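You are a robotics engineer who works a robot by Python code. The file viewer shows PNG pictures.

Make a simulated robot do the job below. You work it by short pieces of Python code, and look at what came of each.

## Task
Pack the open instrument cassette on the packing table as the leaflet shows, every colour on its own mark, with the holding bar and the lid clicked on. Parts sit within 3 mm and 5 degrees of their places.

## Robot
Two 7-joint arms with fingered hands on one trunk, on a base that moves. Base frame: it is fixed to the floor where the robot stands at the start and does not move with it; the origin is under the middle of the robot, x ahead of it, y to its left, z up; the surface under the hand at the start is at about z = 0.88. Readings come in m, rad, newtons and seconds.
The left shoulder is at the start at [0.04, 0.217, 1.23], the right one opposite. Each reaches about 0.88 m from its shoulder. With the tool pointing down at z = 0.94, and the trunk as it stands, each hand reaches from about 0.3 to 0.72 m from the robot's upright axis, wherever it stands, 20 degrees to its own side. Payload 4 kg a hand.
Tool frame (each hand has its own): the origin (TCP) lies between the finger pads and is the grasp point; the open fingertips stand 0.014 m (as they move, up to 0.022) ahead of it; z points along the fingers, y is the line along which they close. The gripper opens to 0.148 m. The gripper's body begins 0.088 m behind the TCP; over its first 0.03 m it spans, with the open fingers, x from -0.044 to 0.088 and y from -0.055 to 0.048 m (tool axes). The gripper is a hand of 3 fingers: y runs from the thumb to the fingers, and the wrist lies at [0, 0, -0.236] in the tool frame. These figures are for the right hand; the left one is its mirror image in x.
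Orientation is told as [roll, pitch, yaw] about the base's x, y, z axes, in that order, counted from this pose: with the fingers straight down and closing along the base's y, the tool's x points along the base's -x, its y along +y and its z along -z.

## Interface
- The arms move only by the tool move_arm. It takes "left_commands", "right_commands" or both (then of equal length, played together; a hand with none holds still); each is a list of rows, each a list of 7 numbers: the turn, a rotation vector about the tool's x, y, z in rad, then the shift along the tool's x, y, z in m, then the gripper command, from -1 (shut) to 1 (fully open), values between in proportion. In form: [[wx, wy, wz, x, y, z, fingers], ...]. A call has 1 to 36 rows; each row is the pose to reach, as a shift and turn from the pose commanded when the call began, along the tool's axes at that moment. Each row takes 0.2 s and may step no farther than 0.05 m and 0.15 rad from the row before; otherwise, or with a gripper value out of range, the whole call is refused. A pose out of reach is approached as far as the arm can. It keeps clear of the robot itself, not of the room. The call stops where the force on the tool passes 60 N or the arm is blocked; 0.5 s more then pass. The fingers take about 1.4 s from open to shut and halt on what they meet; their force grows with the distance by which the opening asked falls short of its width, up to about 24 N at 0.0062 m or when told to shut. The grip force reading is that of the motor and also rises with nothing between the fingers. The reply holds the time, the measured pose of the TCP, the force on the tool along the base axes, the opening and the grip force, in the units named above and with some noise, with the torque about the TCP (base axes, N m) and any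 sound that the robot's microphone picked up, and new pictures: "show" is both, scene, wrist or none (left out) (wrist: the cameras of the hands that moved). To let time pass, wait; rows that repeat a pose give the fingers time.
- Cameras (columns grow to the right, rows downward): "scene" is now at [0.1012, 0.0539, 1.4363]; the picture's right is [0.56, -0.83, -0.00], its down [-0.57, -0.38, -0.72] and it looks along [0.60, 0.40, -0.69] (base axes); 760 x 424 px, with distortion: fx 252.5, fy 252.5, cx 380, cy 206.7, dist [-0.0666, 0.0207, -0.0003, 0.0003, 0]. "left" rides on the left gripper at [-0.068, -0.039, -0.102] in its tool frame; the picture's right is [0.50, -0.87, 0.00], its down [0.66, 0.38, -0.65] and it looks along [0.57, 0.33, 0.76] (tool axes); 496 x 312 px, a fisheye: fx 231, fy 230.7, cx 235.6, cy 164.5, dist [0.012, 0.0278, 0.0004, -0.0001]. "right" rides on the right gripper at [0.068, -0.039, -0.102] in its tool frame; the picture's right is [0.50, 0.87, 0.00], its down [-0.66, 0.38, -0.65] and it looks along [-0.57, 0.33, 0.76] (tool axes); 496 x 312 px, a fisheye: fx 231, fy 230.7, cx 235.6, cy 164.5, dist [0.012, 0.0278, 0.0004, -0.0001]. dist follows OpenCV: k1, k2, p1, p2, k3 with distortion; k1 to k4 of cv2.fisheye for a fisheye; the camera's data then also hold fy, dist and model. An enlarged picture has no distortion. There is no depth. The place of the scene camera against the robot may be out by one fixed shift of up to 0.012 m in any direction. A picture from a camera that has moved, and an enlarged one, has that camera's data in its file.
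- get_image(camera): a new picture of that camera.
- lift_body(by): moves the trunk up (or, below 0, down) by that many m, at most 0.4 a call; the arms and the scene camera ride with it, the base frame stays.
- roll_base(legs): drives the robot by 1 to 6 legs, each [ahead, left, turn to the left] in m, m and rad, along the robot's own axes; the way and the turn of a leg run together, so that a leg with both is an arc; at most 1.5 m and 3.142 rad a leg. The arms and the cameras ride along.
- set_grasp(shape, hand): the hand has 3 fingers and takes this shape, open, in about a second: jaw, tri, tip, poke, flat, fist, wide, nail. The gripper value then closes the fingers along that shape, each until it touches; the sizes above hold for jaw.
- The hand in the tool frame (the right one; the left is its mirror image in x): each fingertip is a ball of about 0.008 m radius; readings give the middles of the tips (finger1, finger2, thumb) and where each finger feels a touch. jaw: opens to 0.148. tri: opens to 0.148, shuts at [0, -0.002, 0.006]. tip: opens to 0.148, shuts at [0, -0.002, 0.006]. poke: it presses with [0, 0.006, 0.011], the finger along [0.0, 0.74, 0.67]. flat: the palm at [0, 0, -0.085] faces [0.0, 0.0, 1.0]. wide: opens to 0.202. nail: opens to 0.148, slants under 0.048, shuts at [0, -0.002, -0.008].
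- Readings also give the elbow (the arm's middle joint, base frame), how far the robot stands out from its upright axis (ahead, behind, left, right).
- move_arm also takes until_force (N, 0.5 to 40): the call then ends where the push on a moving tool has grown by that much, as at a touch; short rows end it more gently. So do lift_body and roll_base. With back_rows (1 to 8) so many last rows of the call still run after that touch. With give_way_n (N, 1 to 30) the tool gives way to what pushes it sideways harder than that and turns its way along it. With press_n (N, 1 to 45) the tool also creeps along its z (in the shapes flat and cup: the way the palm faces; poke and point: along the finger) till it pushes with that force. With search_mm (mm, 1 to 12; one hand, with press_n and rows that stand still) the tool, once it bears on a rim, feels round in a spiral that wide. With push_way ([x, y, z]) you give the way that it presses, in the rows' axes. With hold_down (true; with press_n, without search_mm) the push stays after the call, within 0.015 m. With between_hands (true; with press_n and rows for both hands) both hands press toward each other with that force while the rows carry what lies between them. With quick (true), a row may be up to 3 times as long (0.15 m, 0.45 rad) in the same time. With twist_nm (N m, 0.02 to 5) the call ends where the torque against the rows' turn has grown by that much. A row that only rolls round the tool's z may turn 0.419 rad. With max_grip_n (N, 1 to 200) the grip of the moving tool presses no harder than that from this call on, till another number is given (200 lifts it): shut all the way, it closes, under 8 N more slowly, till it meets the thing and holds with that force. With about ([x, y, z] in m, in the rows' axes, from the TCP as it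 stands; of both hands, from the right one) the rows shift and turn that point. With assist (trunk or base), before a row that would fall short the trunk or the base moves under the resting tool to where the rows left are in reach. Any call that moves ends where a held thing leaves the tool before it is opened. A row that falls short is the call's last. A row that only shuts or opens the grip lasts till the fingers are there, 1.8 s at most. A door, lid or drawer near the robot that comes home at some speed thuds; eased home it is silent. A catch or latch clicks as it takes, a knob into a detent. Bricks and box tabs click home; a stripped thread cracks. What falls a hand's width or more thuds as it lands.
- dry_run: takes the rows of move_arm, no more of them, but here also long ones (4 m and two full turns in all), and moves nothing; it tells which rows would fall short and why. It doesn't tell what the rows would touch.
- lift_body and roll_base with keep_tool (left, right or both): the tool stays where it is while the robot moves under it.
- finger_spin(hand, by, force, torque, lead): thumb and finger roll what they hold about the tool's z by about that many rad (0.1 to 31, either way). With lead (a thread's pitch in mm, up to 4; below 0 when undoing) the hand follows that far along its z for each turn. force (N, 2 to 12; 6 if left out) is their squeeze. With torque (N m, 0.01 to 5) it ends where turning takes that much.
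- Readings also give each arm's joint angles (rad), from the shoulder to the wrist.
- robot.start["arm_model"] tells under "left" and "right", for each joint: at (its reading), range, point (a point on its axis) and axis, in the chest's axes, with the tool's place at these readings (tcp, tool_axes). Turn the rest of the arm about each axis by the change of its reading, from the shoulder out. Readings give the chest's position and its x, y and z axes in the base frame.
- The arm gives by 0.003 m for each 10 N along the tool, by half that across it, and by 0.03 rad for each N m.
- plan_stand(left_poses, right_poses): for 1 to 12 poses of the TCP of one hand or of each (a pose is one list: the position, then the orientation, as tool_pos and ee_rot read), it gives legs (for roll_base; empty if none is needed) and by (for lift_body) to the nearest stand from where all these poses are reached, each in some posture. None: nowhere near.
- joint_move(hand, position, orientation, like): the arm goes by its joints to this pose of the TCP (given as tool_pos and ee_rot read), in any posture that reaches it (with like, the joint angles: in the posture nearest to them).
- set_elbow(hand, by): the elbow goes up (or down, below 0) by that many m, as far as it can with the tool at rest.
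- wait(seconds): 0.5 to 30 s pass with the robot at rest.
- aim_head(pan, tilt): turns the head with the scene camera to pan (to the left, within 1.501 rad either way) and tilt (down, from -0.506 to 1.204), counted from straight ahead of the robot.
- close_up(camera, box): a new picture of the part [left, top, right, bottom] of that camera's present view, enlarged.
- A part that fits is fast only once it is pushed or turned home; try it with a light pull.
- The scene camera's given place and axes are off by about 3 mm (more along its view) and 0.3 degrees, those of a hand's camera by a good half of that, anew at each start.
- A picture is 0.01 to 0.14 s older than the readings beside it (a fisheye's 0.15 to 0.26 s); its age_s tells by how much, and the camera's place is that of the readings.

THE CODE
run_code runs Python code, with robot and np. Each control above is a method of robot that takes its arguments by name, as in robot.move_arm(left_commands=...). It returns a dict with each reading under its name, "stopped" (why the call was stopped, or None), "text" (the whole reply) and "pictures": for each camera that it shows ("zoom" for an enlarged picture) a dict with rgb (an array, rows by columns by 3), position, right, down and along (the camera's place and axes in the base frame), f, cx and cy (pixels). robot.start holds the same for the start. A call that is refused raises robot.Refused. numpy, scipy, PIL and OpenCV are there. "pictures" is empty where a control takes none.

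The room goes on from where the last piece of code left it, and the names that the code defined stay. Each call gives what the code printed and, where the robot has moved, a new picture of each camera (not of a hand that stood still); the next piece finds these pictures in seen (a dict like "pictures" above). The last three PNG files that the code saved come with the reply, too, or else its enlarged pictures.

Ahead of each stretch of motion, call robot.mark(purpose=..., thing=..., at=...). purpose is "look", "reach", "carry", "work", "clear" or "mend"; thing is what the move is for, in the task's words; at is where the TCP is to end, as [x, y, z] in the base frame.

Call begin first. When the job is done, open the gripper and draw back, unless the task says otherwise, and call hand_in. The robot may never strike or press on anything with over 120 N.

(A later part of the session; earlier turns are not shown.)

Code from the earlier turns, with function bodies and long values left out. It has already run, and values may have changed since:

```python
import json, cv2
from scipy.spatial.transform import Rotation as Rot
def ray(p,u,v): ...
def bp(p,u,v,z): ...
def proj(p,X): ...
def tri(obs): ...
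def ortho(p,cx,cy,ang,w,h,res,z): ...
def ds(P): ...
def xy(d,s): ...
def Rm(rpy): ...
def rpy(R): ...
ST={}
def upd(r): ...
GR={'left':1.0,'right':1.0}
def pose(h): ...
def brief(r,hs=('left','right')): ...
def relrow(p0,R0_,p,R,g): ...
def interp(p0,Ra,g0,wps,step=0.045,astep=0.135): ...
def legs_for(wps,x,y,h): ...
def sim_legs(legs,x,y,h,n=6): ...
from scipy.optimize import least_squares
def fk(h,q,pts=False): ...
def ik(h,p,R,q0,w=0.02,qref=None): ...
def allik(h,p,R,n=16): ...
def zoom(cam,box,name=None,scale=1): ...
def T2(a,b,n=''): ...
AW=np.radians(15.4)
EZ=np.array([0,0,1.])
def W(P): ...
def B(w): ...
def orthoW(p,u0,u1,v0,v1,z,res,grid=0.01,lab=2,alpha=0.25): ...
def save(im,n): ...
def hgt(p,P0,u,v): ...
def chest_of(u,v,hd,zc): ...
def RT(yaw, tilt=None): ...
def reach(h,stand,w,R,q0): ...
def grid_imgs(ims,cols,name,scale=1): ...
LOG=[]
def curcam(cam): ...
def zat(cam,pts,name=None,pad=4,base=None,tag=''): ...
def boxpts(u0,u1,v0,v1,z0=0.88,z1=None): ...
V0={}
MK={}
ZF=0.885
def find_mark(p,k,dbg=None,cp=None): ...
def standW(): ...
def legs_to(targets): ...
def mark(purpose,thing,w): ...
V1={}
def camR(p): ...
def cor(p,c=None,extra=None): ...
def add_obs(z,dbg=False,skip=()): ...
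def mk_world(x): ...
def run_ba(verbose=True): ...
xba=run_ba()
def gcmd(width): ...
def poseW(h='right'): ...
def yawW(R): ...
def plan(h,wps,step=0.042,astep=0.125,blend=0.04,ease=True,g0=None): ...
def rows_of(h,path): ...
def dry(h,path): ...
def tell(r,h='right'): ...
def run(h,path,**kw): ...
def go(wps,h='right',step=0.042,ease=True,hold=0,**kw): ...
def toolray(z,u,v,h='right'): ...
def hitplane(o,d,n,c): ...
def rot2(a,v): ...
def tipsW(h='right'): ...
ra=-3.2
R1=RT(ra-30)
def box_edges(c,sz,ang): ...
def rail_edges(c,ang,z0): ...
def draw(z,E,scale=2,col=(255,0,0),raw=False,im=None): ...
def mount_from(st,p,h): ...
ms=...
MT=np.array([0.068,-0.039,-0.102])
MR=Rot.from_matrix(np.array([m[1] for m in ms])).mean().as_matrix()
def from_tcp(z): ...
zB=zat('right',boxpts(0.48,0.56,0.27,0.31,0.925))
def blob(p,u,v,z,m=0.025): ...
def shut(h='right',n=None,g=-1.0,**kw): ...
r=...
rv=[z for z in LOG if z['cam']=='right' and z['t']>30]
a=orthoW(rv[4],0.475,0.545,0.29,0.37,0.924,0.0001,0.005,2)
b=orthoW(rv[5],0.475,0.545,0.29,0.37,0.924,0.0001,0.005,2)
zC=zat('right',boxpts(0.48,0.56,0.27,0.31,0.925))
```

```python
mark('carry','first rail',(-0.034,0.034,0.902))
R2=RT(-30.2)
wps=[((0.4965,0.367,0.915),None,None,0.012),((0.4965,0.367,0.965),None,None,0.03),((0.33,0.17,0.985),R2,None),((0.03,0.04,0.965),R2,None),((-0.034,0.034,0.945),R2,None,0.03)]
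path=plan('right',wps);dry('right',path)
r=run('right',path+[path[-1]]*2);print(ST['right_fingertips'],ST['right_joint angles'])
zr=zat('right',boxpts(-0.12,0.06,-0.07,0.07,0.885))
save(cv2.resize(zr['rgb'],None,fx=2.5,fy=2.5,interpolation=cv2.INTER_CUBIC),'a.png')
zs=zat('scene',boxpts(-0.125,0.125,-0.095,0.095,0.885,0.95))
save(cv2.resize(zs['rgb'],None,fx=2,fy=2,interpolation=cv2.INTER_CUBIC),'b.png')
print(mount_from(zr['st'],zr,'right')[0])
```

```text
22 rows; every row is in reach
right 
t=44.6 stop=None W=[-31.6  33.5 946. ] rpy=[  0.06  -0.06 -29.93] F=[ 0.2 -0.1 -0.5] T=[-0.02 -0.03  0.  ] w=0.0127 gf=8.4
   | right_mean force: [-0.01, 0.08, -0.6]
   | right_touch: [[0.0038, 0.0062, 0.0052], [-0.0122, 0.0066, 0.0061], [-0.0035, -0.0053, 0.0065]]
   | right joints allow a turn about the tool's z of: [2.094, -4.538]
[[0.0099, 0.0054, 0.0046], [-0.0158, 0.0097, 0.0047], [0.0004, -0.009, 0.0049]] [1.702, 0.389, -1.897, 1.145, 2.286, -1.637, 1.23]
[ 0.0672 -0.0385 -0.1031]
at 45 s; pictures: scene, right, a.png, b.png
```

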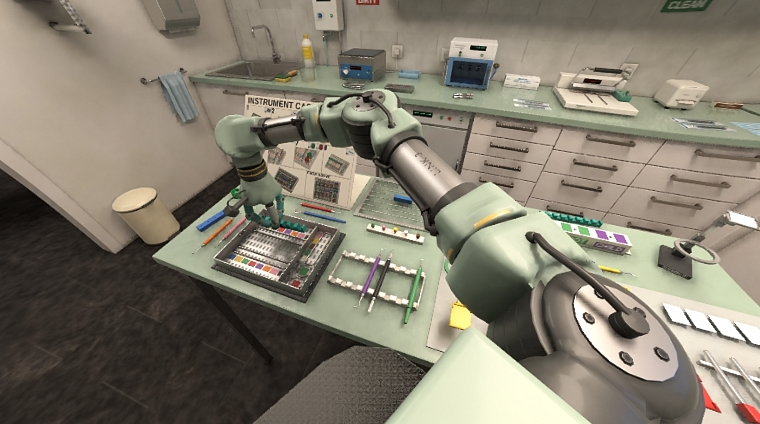

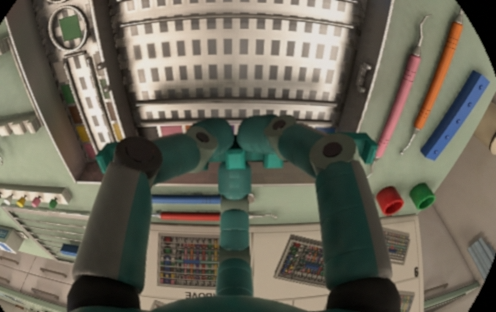

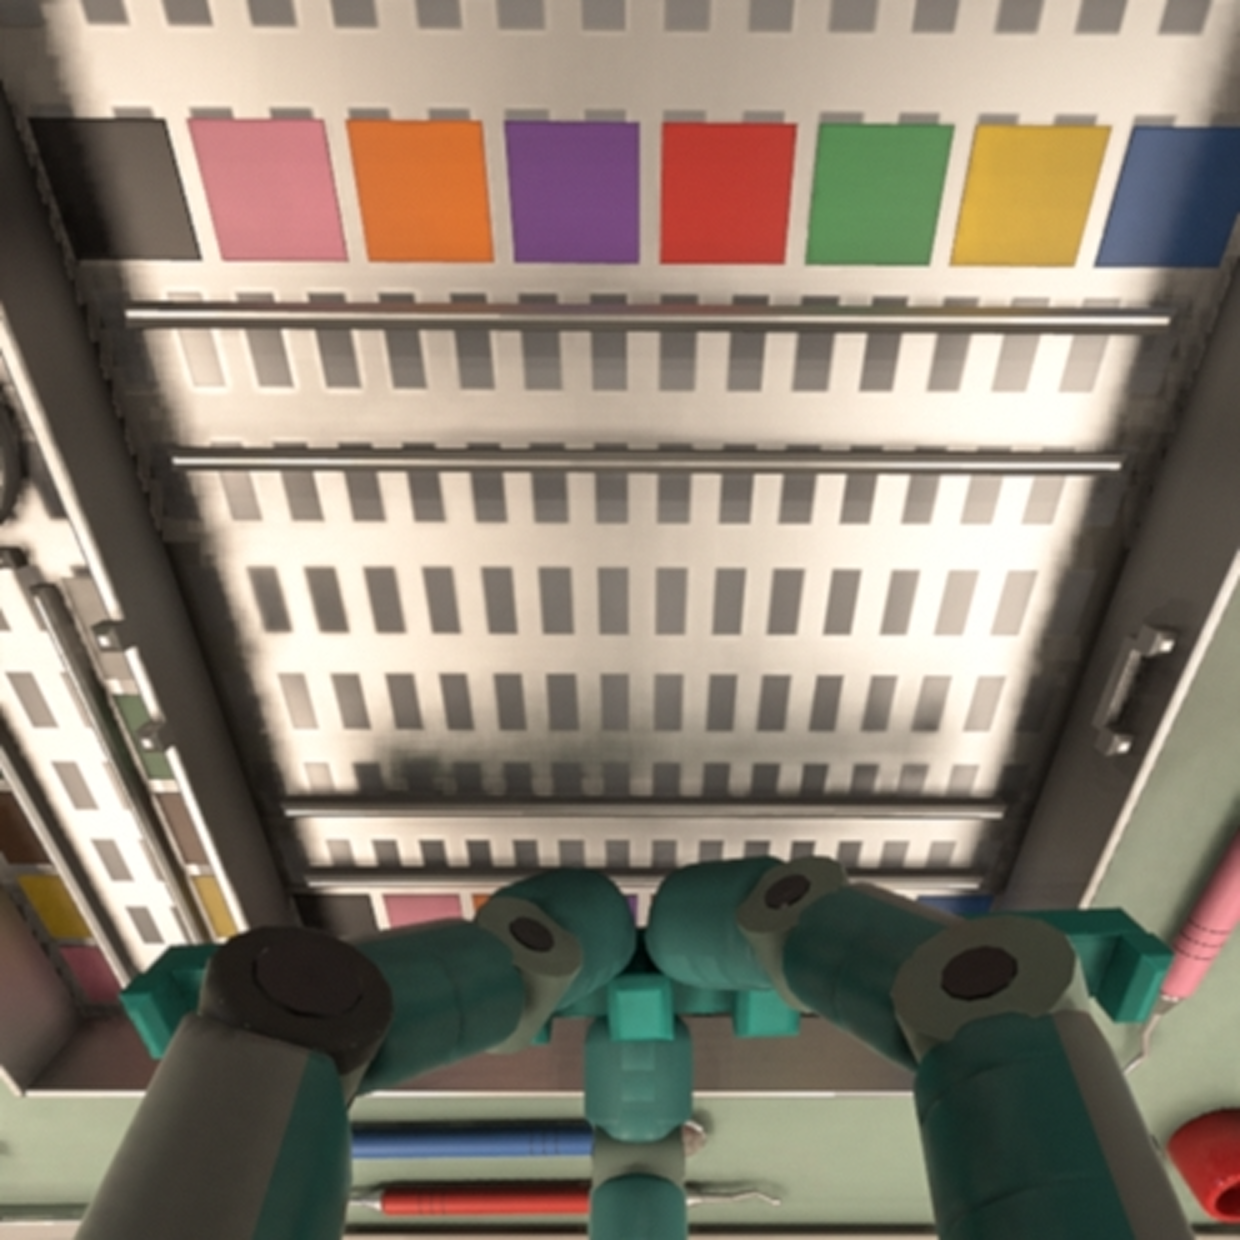

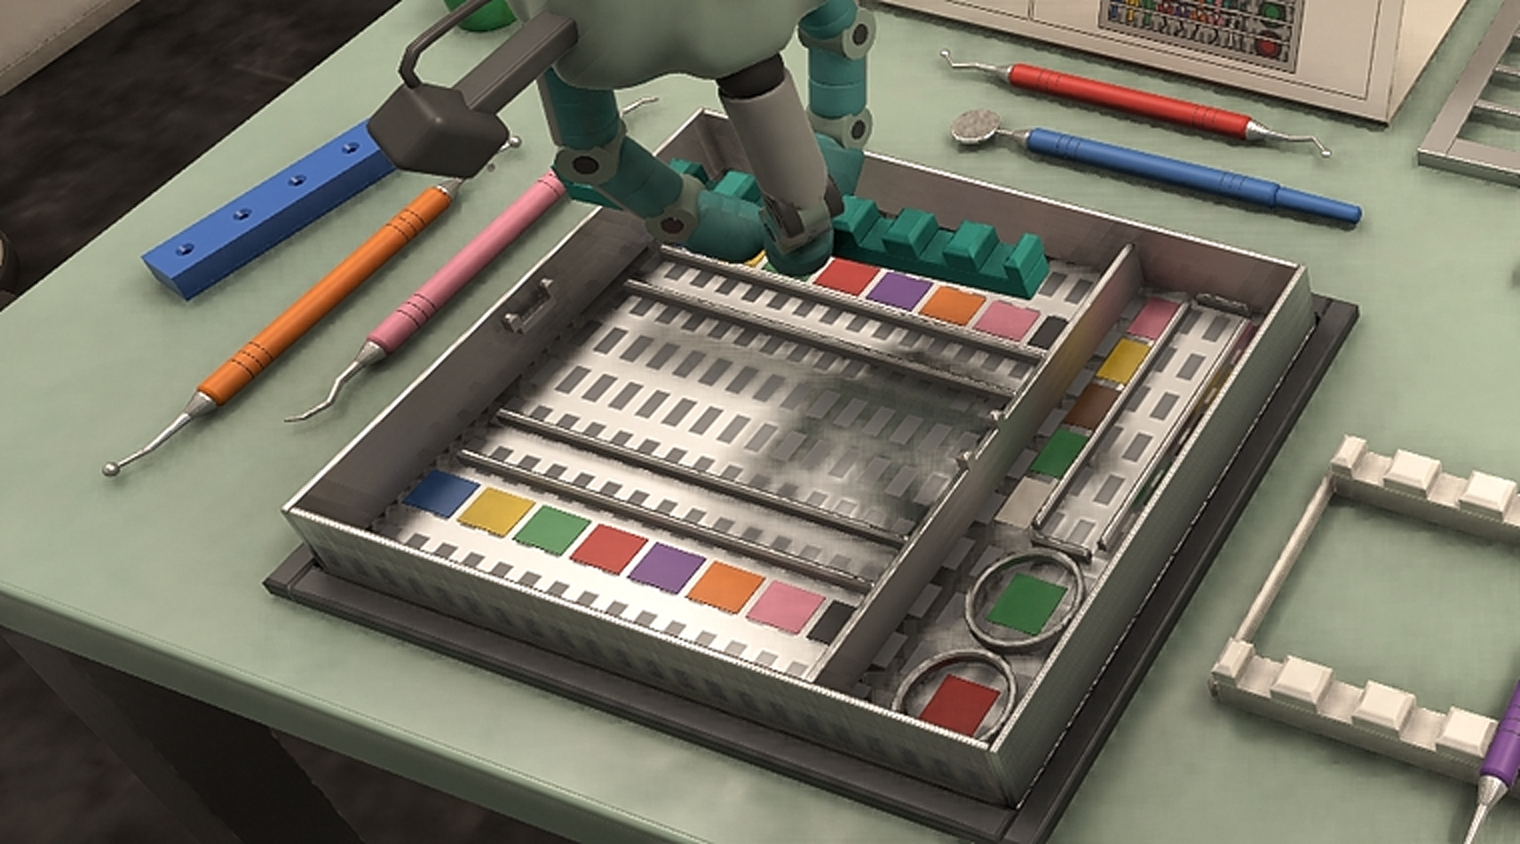

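```python
def lock(zs_,skip=(),dbg=False,sig=(0.002,0.002)):
    """refine the pose of pictures taken from one camera pose, on the marks"""
    ob=[]
    for z in zs_:
        for k in MK:
            if k in skip: continue
            uv=find_mark(z,k,dbg,cp=cor(z))
            if uv is not None: ob.append((z,k,uv))
    if not ob: print('no marks');return zs_[0].get('ex')
    def f(x):
        res=[]
        for z,k,uv in ob:
            q=cor0(z,extra=x);P=B([MK[k][0],MK[k][1],ZF]);res+=list((proj(q,P)[0]-uv)*((P-q['position'])@q['along'])/z['f']/0.0001)
        return np.r_[res,x[:3]/sig[0],x[3:]/sig[1]]
    s=least_squares(f,np.zeros(6),x_scale=0.001,loss='soft_l1')
    for z in zs_: z['ex']=s.x
    z=zs_[0];print(z['cam'],'marks',sorted(set(k for _,k,_ in ob)).__len__(),'ex',np.round(s.x*1000,2),'rms mm %.2f'%(np.sqrt(np.mean(s.fun[:-6]**2))*0.1))
    return s.x
cor0=cor
def cor(p,c=None,extra=None):
    return cor0(p,c,p.get('ex') if extra is None else extra)
# make W the cassette's own frame
OW=B([xba[0],xba[1],0]);AW=AW+xba[3];ZF=0.8865
EU=np.array([-np.sin(AW),np.cos(AW),0]);EV=np.array([-np.cos(AW),-np.sin(AW),0]);RW=np.stack([EU,EV,EZ],1)
MK['cg']=(0.0915,-0.037,0.018,0.018);MK['cr']=(0.0915,-0.075,0.018,0.018)
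for c,v in zip(['pink','yellow','brown','green'],[0.080,0.059,0.038,0.017]): MK['b'+c]=(0.0706,v,0.012,0.018)
zrb=zat('right',boxpts(0.06,0.12,-0.09,0.03,0.885))
OBS=[]
lock([zr,zrb],dbg=True);lock([zs],dbg=True,sig=(0.004,0.003))
zL=zat('right',boxpts(-0.128,-0.10,0.03,0.05,0.925,0.95));zR=zat('right',boxpts(0.04,0.062,0.03,0.05,0.925,0.95));zM=zat('right',boxpts(-0.06,-0.01,0.03,0.05,0.925,0.95))
for z in (zL,zR,zM): z['ex']=zr['ex']
zs3=zat('scene',boxpts(-0.125,0.06,0.03,0.05,0.925,0.95),pad=1);zs3['ex']=zs['ex']
E=rail_edges((-0.032,0.04),0,0.931)
grid_imgs([draw(z,E,1.05) for z in (zR,zM,zL)],3,'a.png')
save(draw(zs3,E,2),'b.png')
```

```text
nyellow [-88.0533 -64.4649 886.5   ] 18.9 13.9 True
ngreen [-66.0544 -64.5296 886.5   ] 18.8 13.9 True
fred [-46.3783  62.4382 886.5   ] 24.7 25.7 False
nred [-44.0293 -64.5373 886.5   ] 18.7 13.8 True
fpurple [-19.9618  60.9928 886.5   ] 21.0 25.0 False
npurple [-22.0503 -64.5883 886.5   ] 18.5 13.8 True
norange [ -0.0048 -64.6358 886.5   ] 18.8 13.9 True
npink [ 22.0131 -64.6893 886.5   ] 18.9 13.9 True
cg [ 91.8167 -39.7381 886.5   ] 17.9 17.9 True
right marks 7 ex [-0.26  1.8   1.8  -0.09  2.26 -0.24] rms mm 0.02
nblue [-109.0194  -62.31    886.5   ] 19.1 14.1 True
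fyellow [-90.8055  64.7613 886.5   ] 27.1 19.8 False
nyellow [-86.8056 -62.3201 886.5   ] 19.0 13.9 True
ngreen [-64.9227 -62.3602 886.5   ] 18.9 13.9 True
fred [-42.8107  61.6271 886.5   ] 18.7 13.5 True
nred [-42.9268 -62.3736 886.5   ] 18.7 13.7 True
fpurple [-20.8748  61.748  886.5   ] 18.6 13.6 True
npurple [-20.9926 -62.3734 886.5   ] 18.7 13.7 True
forange [  1.0752  61.7521 886.5   ] 18.8 13.8 True
norange [  1.0127 -62.3049 886.5   ] 18.8 13.7 True
fpink [ 23.0405  61.7343 886.5   ] 18.9 13.9 True
npink [ 22.9569 -62.3481 886.5   ] 18.9 13.9 True
cg [ 92.358  -37.4237 886.5   ] 18.0 17.8 True
cr [ 92.3747 -74.1042 886.5   ] 17.8 15.4 False
bpink [ 71.4373  79.0428 886.5   ] 11.6 17.0 True
byellow [ 71.3017  58.6253 886.5   ] 12.0 17.8 True
bgreen [ 71.2052  16.7163 886.5   ] 11.8 17.8 True
scene marks 15 ex [ 0.76 -0.74  0.65 -0.56 -2.05  0.5 ] rms mm 0.13
at 45 s; pictures: a.png, b.png
```

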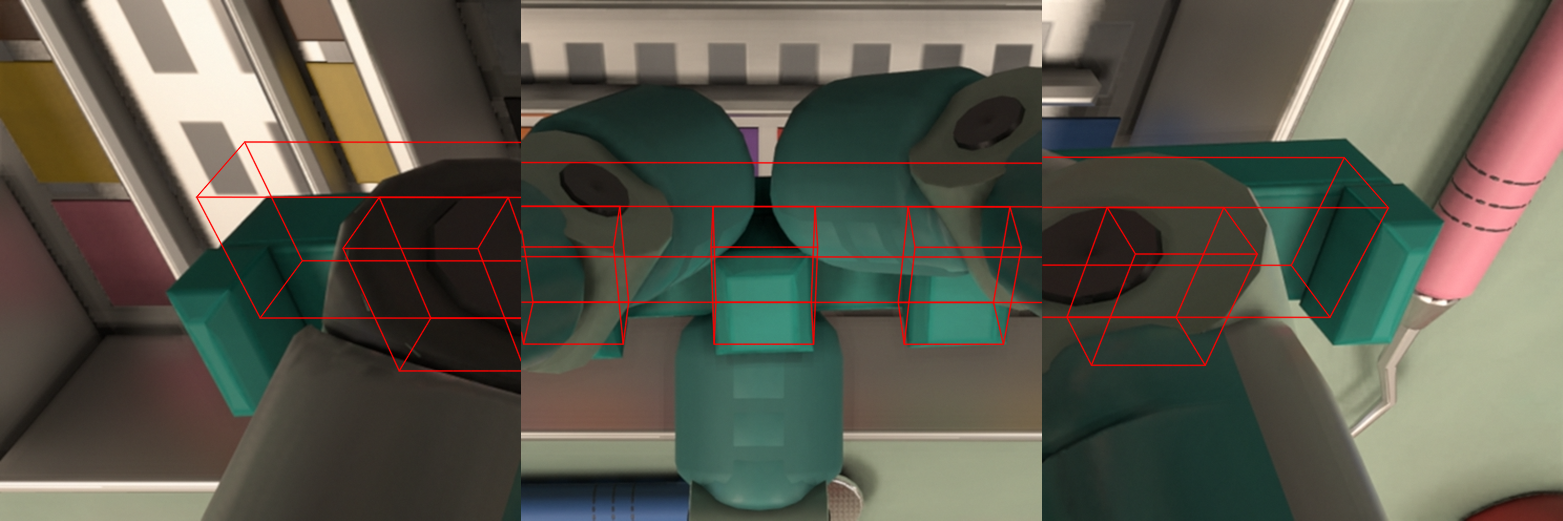

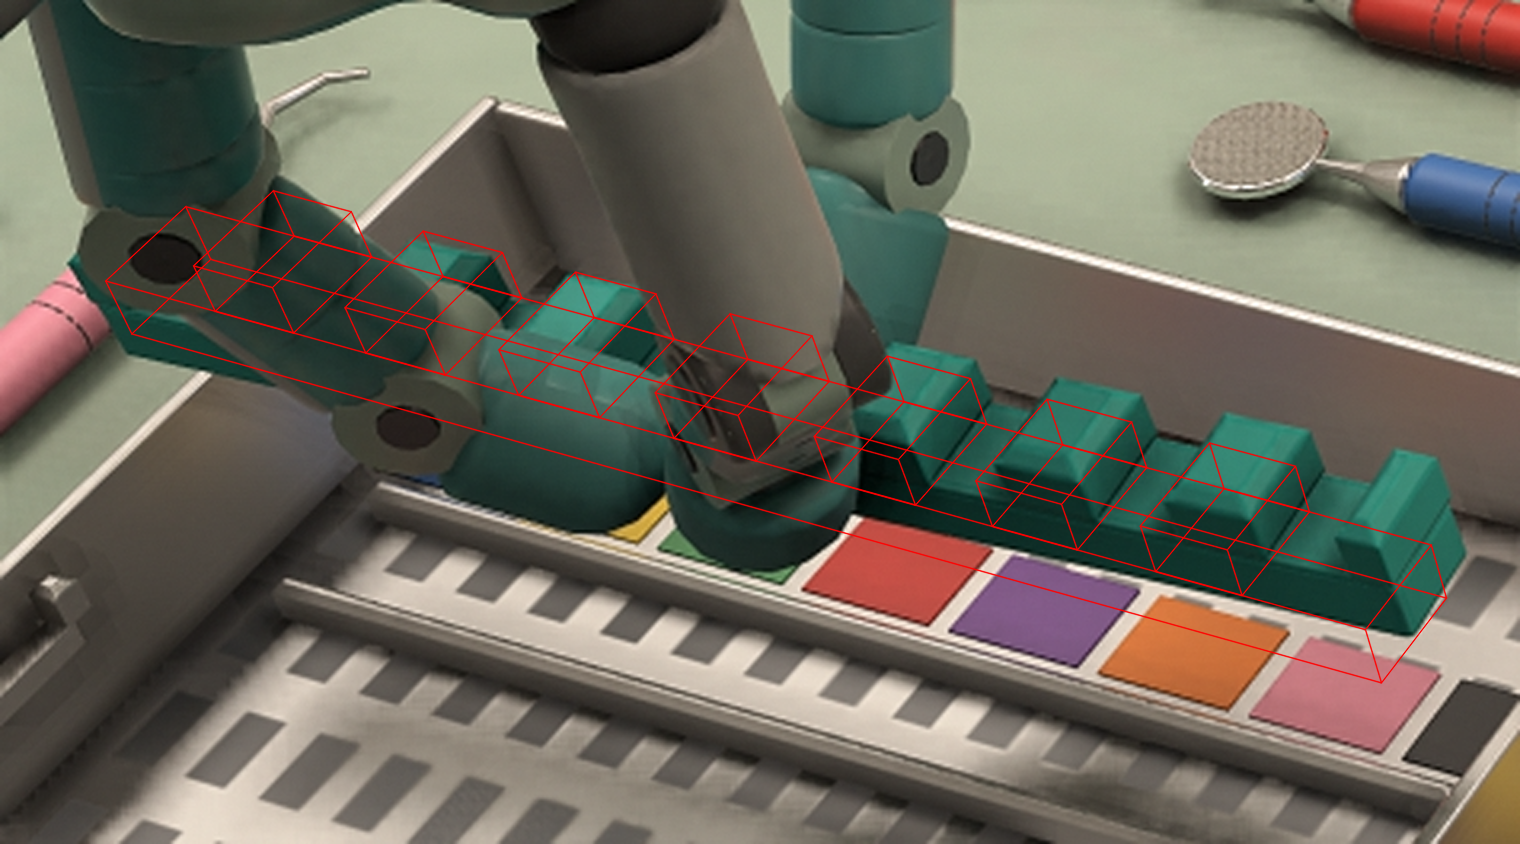

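```python
def fit_pose(obs,model,x0,extra0=(),prior=None):
    """obs: (pic,scale,u,v,key); model(key,extra)->point in part frame; x=(u,v,z,rx,ry,rz)"""
    def f(x):
        Rr=Rot.from_euler('xyz',x[3:6]).as_matrix();res=[]
        for z,sc,u,v,key in obs:
            q=cor(z);P=B(x[:3]+Rr@np.array(model(key,x[6:])));res+=list((proj(q,P)[0]-((np.array([u,v])+.5)/sc-.5))*((P-q['position'])@q['along'])/z['f']/(0.0002 if z['cam']=='right' else 0.0004))
        if prior is not None: res+=list(prior(x))
        return np.array(res)
    s=least_squares(f,np.r_[x0,extra0],x_scale=0.001,loss='soft_l1');x=s.x
    sd=np.sqrt(np.diag(np.linalg.pinv(s.jac.T@s.jac)))
    print('pos',np.round(x[:3]*1000,2),'deg',np.round(np.degrees(x[3:6]),2),'extra',np.round(x[6:]*1000,2),'| sd',np.round(sd[:3]*1000,2),np.round(np.degrees(sd[3:6]),2));print('  res',np.round(s.fun,1))
    return x
def railm(key,e):
    a,b,c=key;L,Wd,h1,h2,tw=e if len(e) else RAILD
    return [a*L/2 if abs(a)==1 else np.sign(a)*tw/2,b*Wd/2,[0,h1,h2][c]]
obs=[(zR,1.05,270,198,(1,-1,0)),(zR,1.05,217,247,(1,-1,1)),(zR,1.05,168,291,(1,-1,2)),(zL,1.05,303,140,(-1,-1,0)),(zL,1.05,347,183,(-1,-1,1)),(zL,1.05,401,221,(-1,-1,2)),(zL,1.05,347,343,(-1,1,2)),
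(zM,1.05,193,258,(.1,-1,2)),(zM,1.05,291,256,(-.1,-1,2)),(zM,1.05,195,354,(.1,1,2)),(zM,1.05,291,351,(-.1,1,2)),(zs3,2,1412,635,(1,-1,0)),(zs3,2,1466,552,(1,1,0)),(zs3,2,128,353,(-1,-1,0)),(zs3,2,68,264,(-1,-1,2))]
xr=fit_pose(obs,railm,[-0.032,0.04,0.931,0,0,0.05],[0.176,0.014,0.009,0.0166,0.0115])
RAILD=xr[6:]
print(poseW()[0])
# compartment walls from the hand camera
for n,(u,v) in dict(lrim1=(1238,565),lrim2=(1085,900),div1=(5,320),div2=(235,925),g1l=(1168,321),g1r=(127,316),g2l=(1120,466),g2r=(173,461),g3l=(1002,814),g3r=(286,812),g4l=(980,886),g4r=(308,884)).items():
    zz={'l':0.9165,'d':0.9055,'g':0.8915}[n[0]];print(n,W(bp(cor(zr),(u+.5)/2.5-.5,(v+.5)/2.5-.5,zz))*1000)
```

```text
pos [-32.    42.06 931.44] deg [ 5.95 -0.34  2.56] extra [175.92  13.47   9.13  17.21  10.75] | sd [0.15 0.25 0.34] [0.81 0.16 0.12]
  res [-1.   0.2  0.4  0.   0.3  1.7 -1.4  0.1  1.1 -0.5 -1.7  1.   0.5 -0.3 -1.3 -2.  -0.5 -3.   2.   0.4  0.7  0.2 -0.2  2.2 -0.   0.4 -0.1 -1.8 -0.4 -2.5]
[-0.0325  0.0315  0.946 ]
lrim1 [-122.3832  -20.7874  916.5   ]
lrim2 [-121.9421   38.0631  916.5   ]
div1 [ 56.1351 -47.6413 905.5   ]
div2 [ 58.7075  51.5843 905.5   ]
g1l [-112.114   -48.7619  891.5   ]
g1r [ 46.0069 -48.621  891.5   ]
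g2l [-112.2456  -30.9104  891.5   ]
g2r [ 46.1038 -30.9623 891.5   ]
g3l [-112.0827   31.36    891.5   ]
g3r [ 46.0828  31.2452 891.5   ]
g4l [-112.609    49.5716  891.5   ]
g4r [ 46.3542  49.3118 891.5   ]
at 45 s; pictures: none, as the robot has not moved
```

```python
xr2=fit_pose(obs,lambda k,e:railm(k,[0.176,0.014,0.009,0.0168,0.011]),[-0.032,0.04,0.931,0,0,0.05])
zwl=zat('right',boxpts(-0.126,-0.10,-0.075,0.02,0.886,0.917));zwr=zat('right',boxpts(0.04,0.06,-0.075,0.02,0.886,0.91))
zwl['ex']=zwr['ex']=zr['ex']
def gam(im,g=0.6): return np.clip((im/255.)**g*255,0,255).astype(np.uint8)
a=orthoW(cor(zwl),-0.155,-0.10,-0.075,0.025,0.8862,0.0001,0.005,2,0.15);b=orthoW(cor(zwr),0.04,0.085,-0.075,0.025,0.8862,0.0001,0.005,2,0.15)
save(gam(np.hstack([a,b])),'a.png');print(W(cor(zr)['position']))
```

```text
pos [-32.    42.19 931.58] deg [ 5.8 -0.3  2.6] extra [] | sd [0.11 0.14 0.15] [0.66 0.12 0.1 ]
  res [-1.6  0.1  0.1 -0.3  0.8  0.6 -0.4 -0.2  1.7 -1.  -1.9 -0.1 -0.7  0.7 -2.  -3.  -0.1 -4.   1.4  1.4  1.2  1.1 -0.2  2.3  0.6 -0.5 -0.7 -1.8 -0.4 -2. ]
[-0.0312 -0.043   1.0489]
at 45 s; pictures: a.png
```

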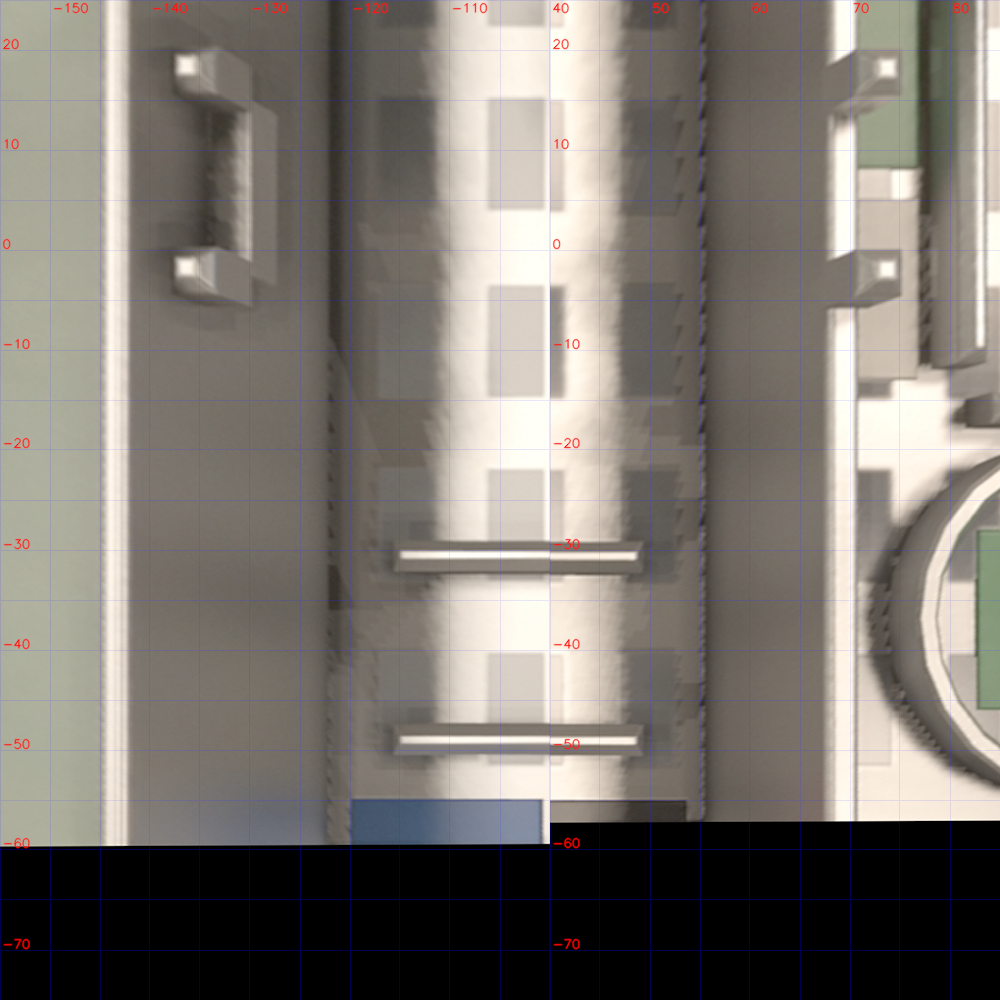

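```python
def adjust(cur,target,drot=(0,0,0),h='right'):
    """TCP pose (W) that takes the part's point cur to target and turns it by drot (deg, W axes) about that point"""
    w,R=poseW(h);dR=Rot.from_euler('xyz',drot,degrees=True).as_matrix()
    return np.array(target)+dR@(w-np.array(cur)),RW@dR@RW.T@R
def truetcp(z):
    q=cor(z);R=camR(q)@MR.T;return W(q['position']-R@MT),R
TRACK=[]
def snap(regs,marks=((-0.12,0.06,-0.07,-0.055,0.886),(0.06,0.12,-0.09,0.09,0.886)),cam='right',skip=(),dbg=False):
    base=curcam(cam);zm=[zat(cam,boxpts(*m),base=base,tag='marks') for m in marks]
    ex=lock(zm,skip=skip,dbg=dbg,sig=(0.002,0.002) if cam=='right' else (0.004,0.003))
    out=[zat(cam,boxpts(*m),base=base,pad=2) for m in regs]
    for z in out: z['ex']=ex
    if cam=='right':
        t,R=truetcp(zm[0]);print('tcp by marks',np.round(t*1000,2),'reading',np.round(poseW()[0]*1000,2));TRACK.append(zm)
    return out
print(truetcp(zr)[0]*1000)
w1,Rn=adjust(xr2[:3],(-0.0331,0.040,0.9195),(-5.0,0.3,-2.6));print(w1)
r=go([(w1,Rn,None)],step=0.008,hold=2);print(ST['right_fingertips'])
zL,zR,zM=snap([(-0.128,-0.10,0.03,0.05,0.915,0.94),(0.04,0.062,0.03,0.05,0.915,0.94),(-0.06,-0.01,0.03,0.05,0.915,0.94)])
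zs3,=snap([(-0.125,0.06,0.03,0.05,0.915,0.94)],marks=((-0.12,0.12,-0.09,0.09,0.886),),cam='scene')
E=rail_edges((-0.0331,0.04),0,0.9195)
grid_imgs([draw(z,E,1.05) for z in (zR,zM,zL)],3,'a.png')
save(draw(zs3,E,2),'b.png')
```

```text
[-31.781   35.5222 946.9534]
[-0.034   0.0307  0.9348]
t=46.2 stop=None W=[-35.7  30.1 935.1] rpy=[ -2.01   4.47 -32.5 ] F=[ 0.5  0.1 -0.5] T=[ 0.01 -0.04 -0.02] w=0.0132 gf=8.5
   | right_mean force: [0.02, -0.21, -0.21]
   | right_touch: [[0.004, 0.0055, 0.0048], [-0.0119, 0.0069, 0.006], [-0.0032, -0.0058, 0.0052]]
   | right joints allow a turn about the tool's z of: [2.094, -4.538]
[[0.0099, 0.0054, 0.0046], [-0.0158, 0.0097, 0.0047], [0.0004, -0.009, 0.0049]]
right marks 7 ex [-0.45  2.06  1.24  0.29  3.83  1.05] rms mm 0.04
tcp by marks [-33.51  35.1  935.57] reading [-35.72  30.1  935.1 ]
scene marks 11 ex [-0.83 -1.4  -0.77 -0.98  0.95  0.21] rms mm 0.07
at 46 s; pictures: scene, right, a.png, b.png
```

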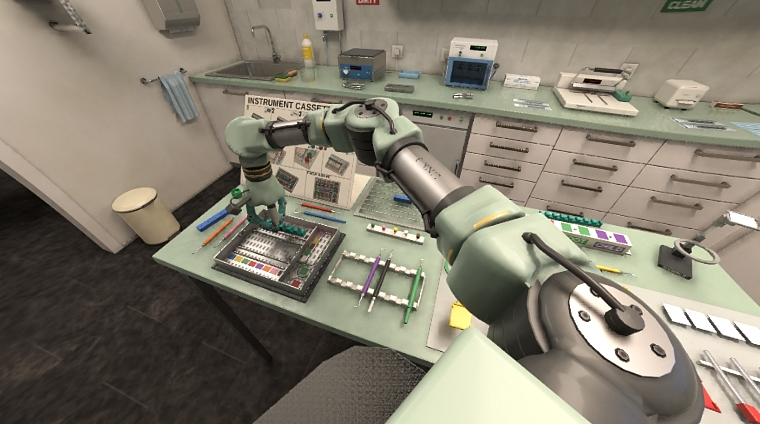

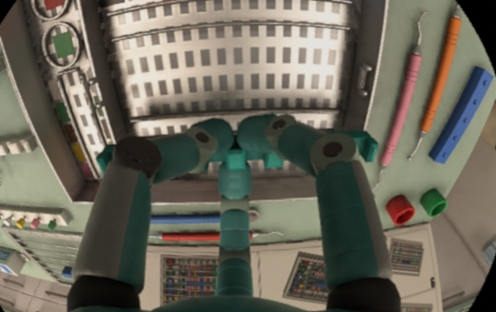

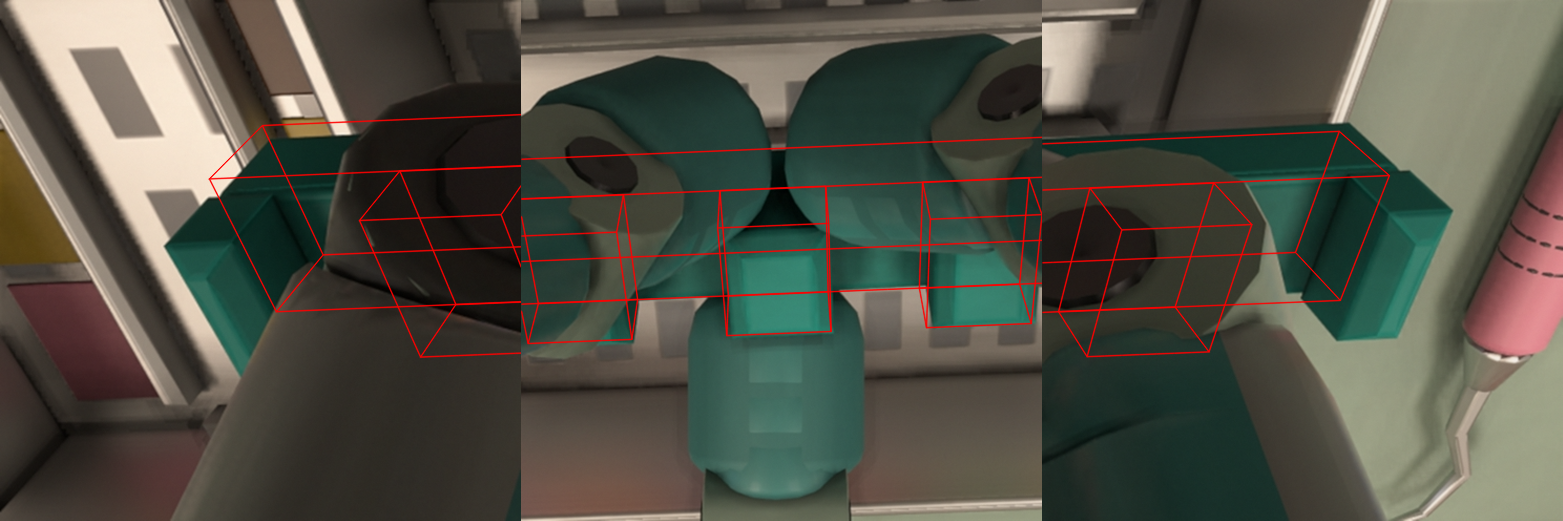

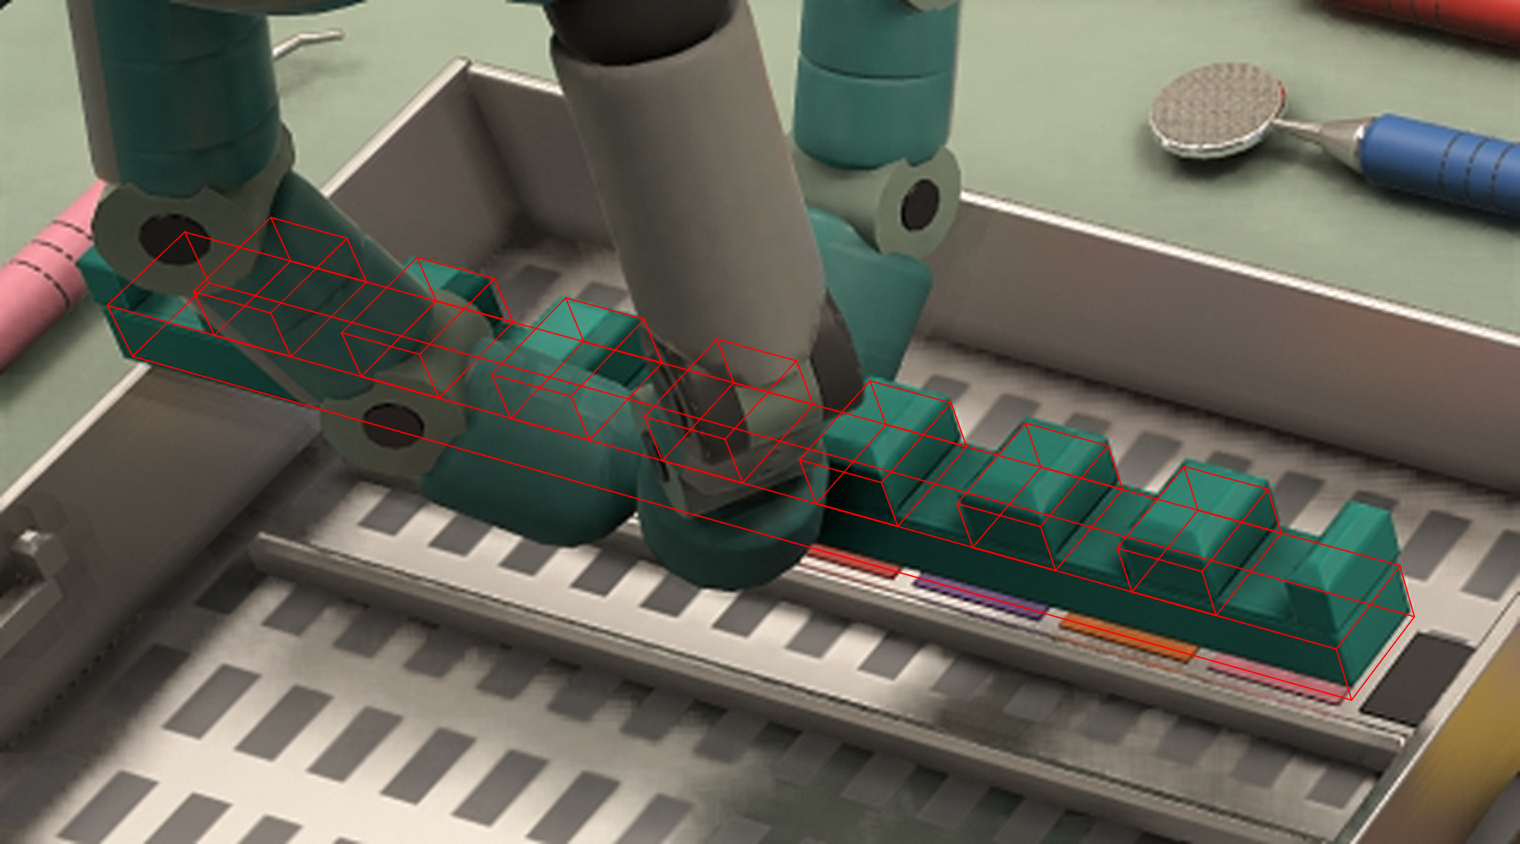

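```python
obs=[(zR,1.05,270,139,(1,-1,0)),(zR,1.05,220,190,(1,-1,1)),(zR,1.05,165,245,(1,-1,2)),(zL,1.05,305,123,(-1,-1,0)),(zL,1.05,355,168,(-1,-1,1)),(zL,1.05,410,210,(-1,-1,2)),(zL,1.05,354,337,(-1,1,2)),
(zM,1.05,206,231,(.1,-1,2)),(zM,1.05,306,228,(-.1,-1,2)),(zM,1.05,207,336,(.1,1,2)),(zM,1.05,310,332,(-.1,1,2)),(zs3,2,1347,686,(1,-1,0)),(zs3,2,1412,612,(1,1,0)),(zs3,2,125,357,(-1,-1,0)),(zs3,2,80,262,(-1,-1,2))]
RAILD=[0.176,0.014,0.009,0.0168,0.011]
xr=fit_pose(obs,railm,[-0.033,0.04,0.92,0,0,0.0])
dr=-np.degrees(xr[3:6]);dr[0]=0
wa,Rn=adjust(xr[:3],(-0.0331,0.040,0.9175),dr);wb,_=adjust(xr[:3],(-0.0331,0.040,0.8865),dr)
r=go([(wa,Rn,None,0.0015),(wb,Rn,None,0.005)],until_force=3);print(wb)
zL,zR,zM=snap([(-0.128,-0.10,0.03,0.05,0.886,0.91),(0.04,0.062,0.03,0.05,0.886,0.91),(-0.06,-0.01,0.03,0.05,0.886,0.91)])
zs3,=snap([(-0.125,0.06,0.03,0.05,0.886,0.92)],marks=((-0.12,0.12,-0.09,0.09,0.886),),cam='scene')
E=rail_edges((-0.0331,0.04),0,0.8862)
grid_imgs([draw(z,E,1.05) for z in (zR,zM,zL)],3,'a.png')
save(draw(zs3,E,2),'b.png')
```

```text
pos [-33.49  40.04 919.81] deg [-0.13  0.07  0.72] extra [] | sd [0.15 0.15 0.17] [0.65 0.16 0.11]
  res [-0.3 -0.8 -1.2  0.6  0.8 -0.8  0.4 -0.1  0.7 -0.4 -2.1 -0.1 -1.1  1.  -2.4  0.1  0.9 -1.2  2.6  1.4  0.9  0.9  2.   1.4  0.9 -1.4 -0.7  0.5 -1.3  0.2]
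t=48.8 stop=stopped in row 10 (right hand): the force on the tool changed by as much as was asked; the commanded pose now lies on the row's line, as far along as the tool got W=[-34.4  28.5 906.5] rpy=[ -2.12   4.3  -32.95] F=[0.1 0.2 0.2] T=[-0.02 -0.   -0.03] w=0.0136 gf=10.2
   | right_touch: [[0.0043, 0.0061, 0.0034], [-0.0117, 0.0069, 0.0048], [-0.0031, -0.005, 0.0059]]
   | right joints allow a turn about the tool's z of: [2.094, -4.363]
   | stopped in row 10 (right hand): the force on the tool changed by as much as was asked; the commanded pose now lies on the row's line, as far along as the tool got
[-0.0355  0.0301  0.9018]
right marks 8 ex [-0.83  2.    3.73 -0.2   2.29  0.26] rms mm 0.03
tcp by marks [-33.21  33.41 907.26] reading [-34.4  28.5 906.5]
scene marks 11 ex [-0.72 -1.52 -0.79 -1.13  0.83  0.08] rms mm 0.09
at 49 s; pictures: scene, right, a.png, b.png
```

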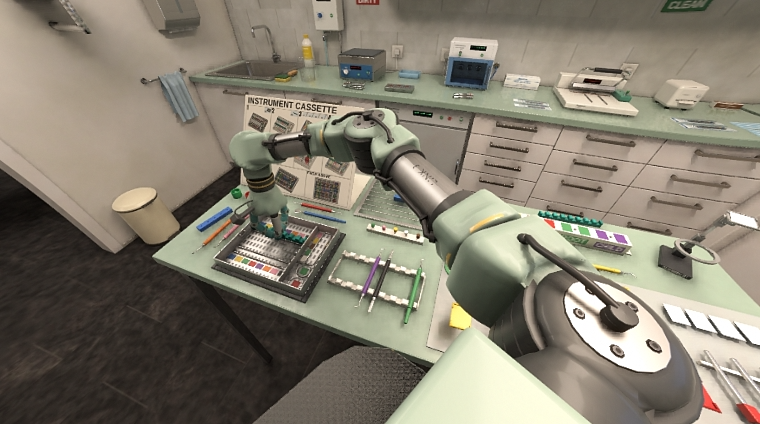

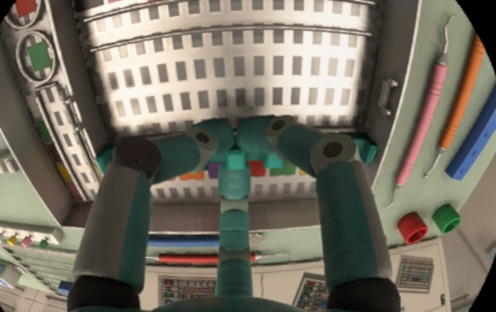

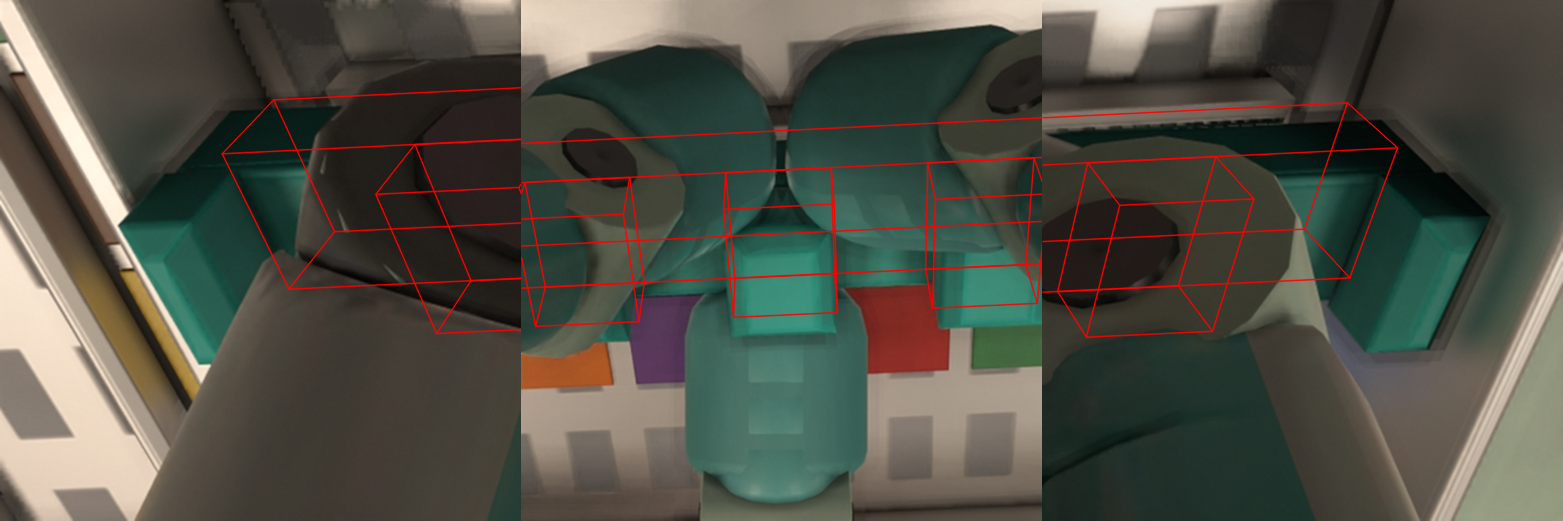

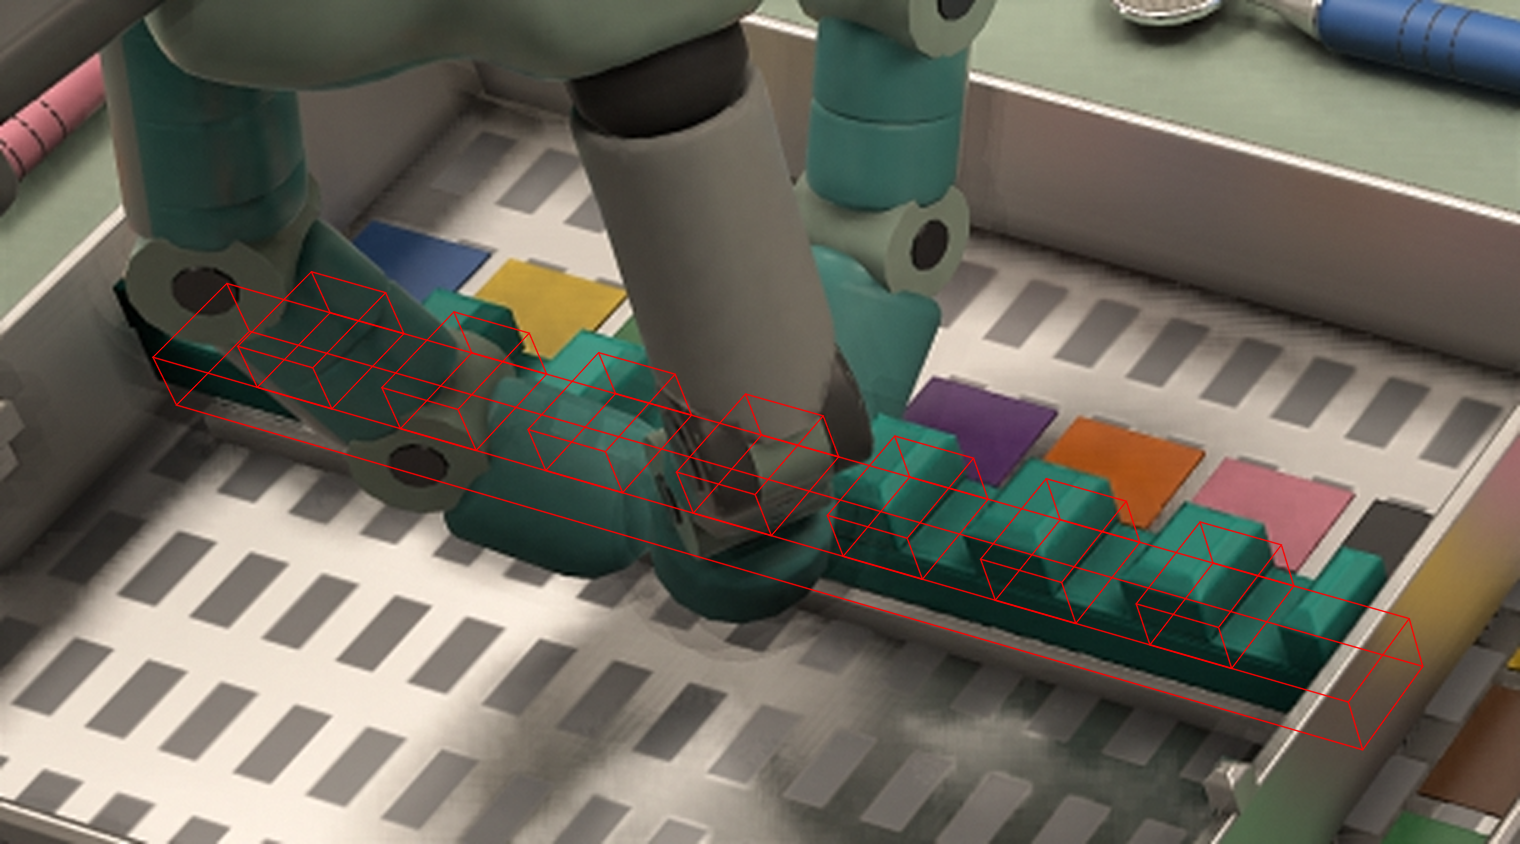

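```python
w,R=poseW()
r=go([(w+[0,0.0016,0],R,None,0.001),(w+[0,0.0017,-0.0056],R,None,0.002)],until_force=5,hold=1)
zL,zR,zM=snap([(-0.128,-0.10,0.03,0.05,0.886,0.91),(0.04,0.062,0.03,0.05,0.886,0.91),(-0.06,-0.01,0.03,0.05,0.886,0.91)])
zs3,=snap([(-0.125,0.06,0.03,0.05,0.886,0.92)],marks=((-0.12,0.12,-0.09,0.09,0.886),),cam='scene')
grid_imgs([draw(z,E,1.05) for z in (zR,zM,zL)],3,'a.png')
save(draw(zs3,E,2),'b.png')
```

```text
t=51.1 stop=stopped in row 8 (right hand): the force on the tool changed by as much as was asked; the commanded pose now lies on the row's line, as far along as the tool got W=[-34.7  32.5 905. ] rpy=[ -2.12   4.3  -32.95] F=[-0.4 -1.   1.3] T=[ 0.04 -0.01  0.02] w=0.0135 gf=12.2
   | right_touch: [[0.0029, 0.0061, 0.0039], [-0.0135, 0.0071, 0.0064], [-0.0022, -0.0043, 0.005]]
   | right joints allow a turn about the tool's z of: [2.094, -4.363]
   | stopped in row 8 (right hand): the force on the tool changed by as much as was asked; the commanded pose now lies on the row's line, as far along as the tool got
right marks 8 ex [ 0.34  2.25  3.06 -0.31  1.92 -0.22] rms mm 0.02
tcp by marks [-33.46  36.37 904.74] reading [-34.66  32.51 905.  ]
scene marks 11 ex [-0.89 -1.73 -0.96 -1.35  1.23 -0.11] rms mm 0.08
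at 51 s; pictures: scene, a.png, b.png
```

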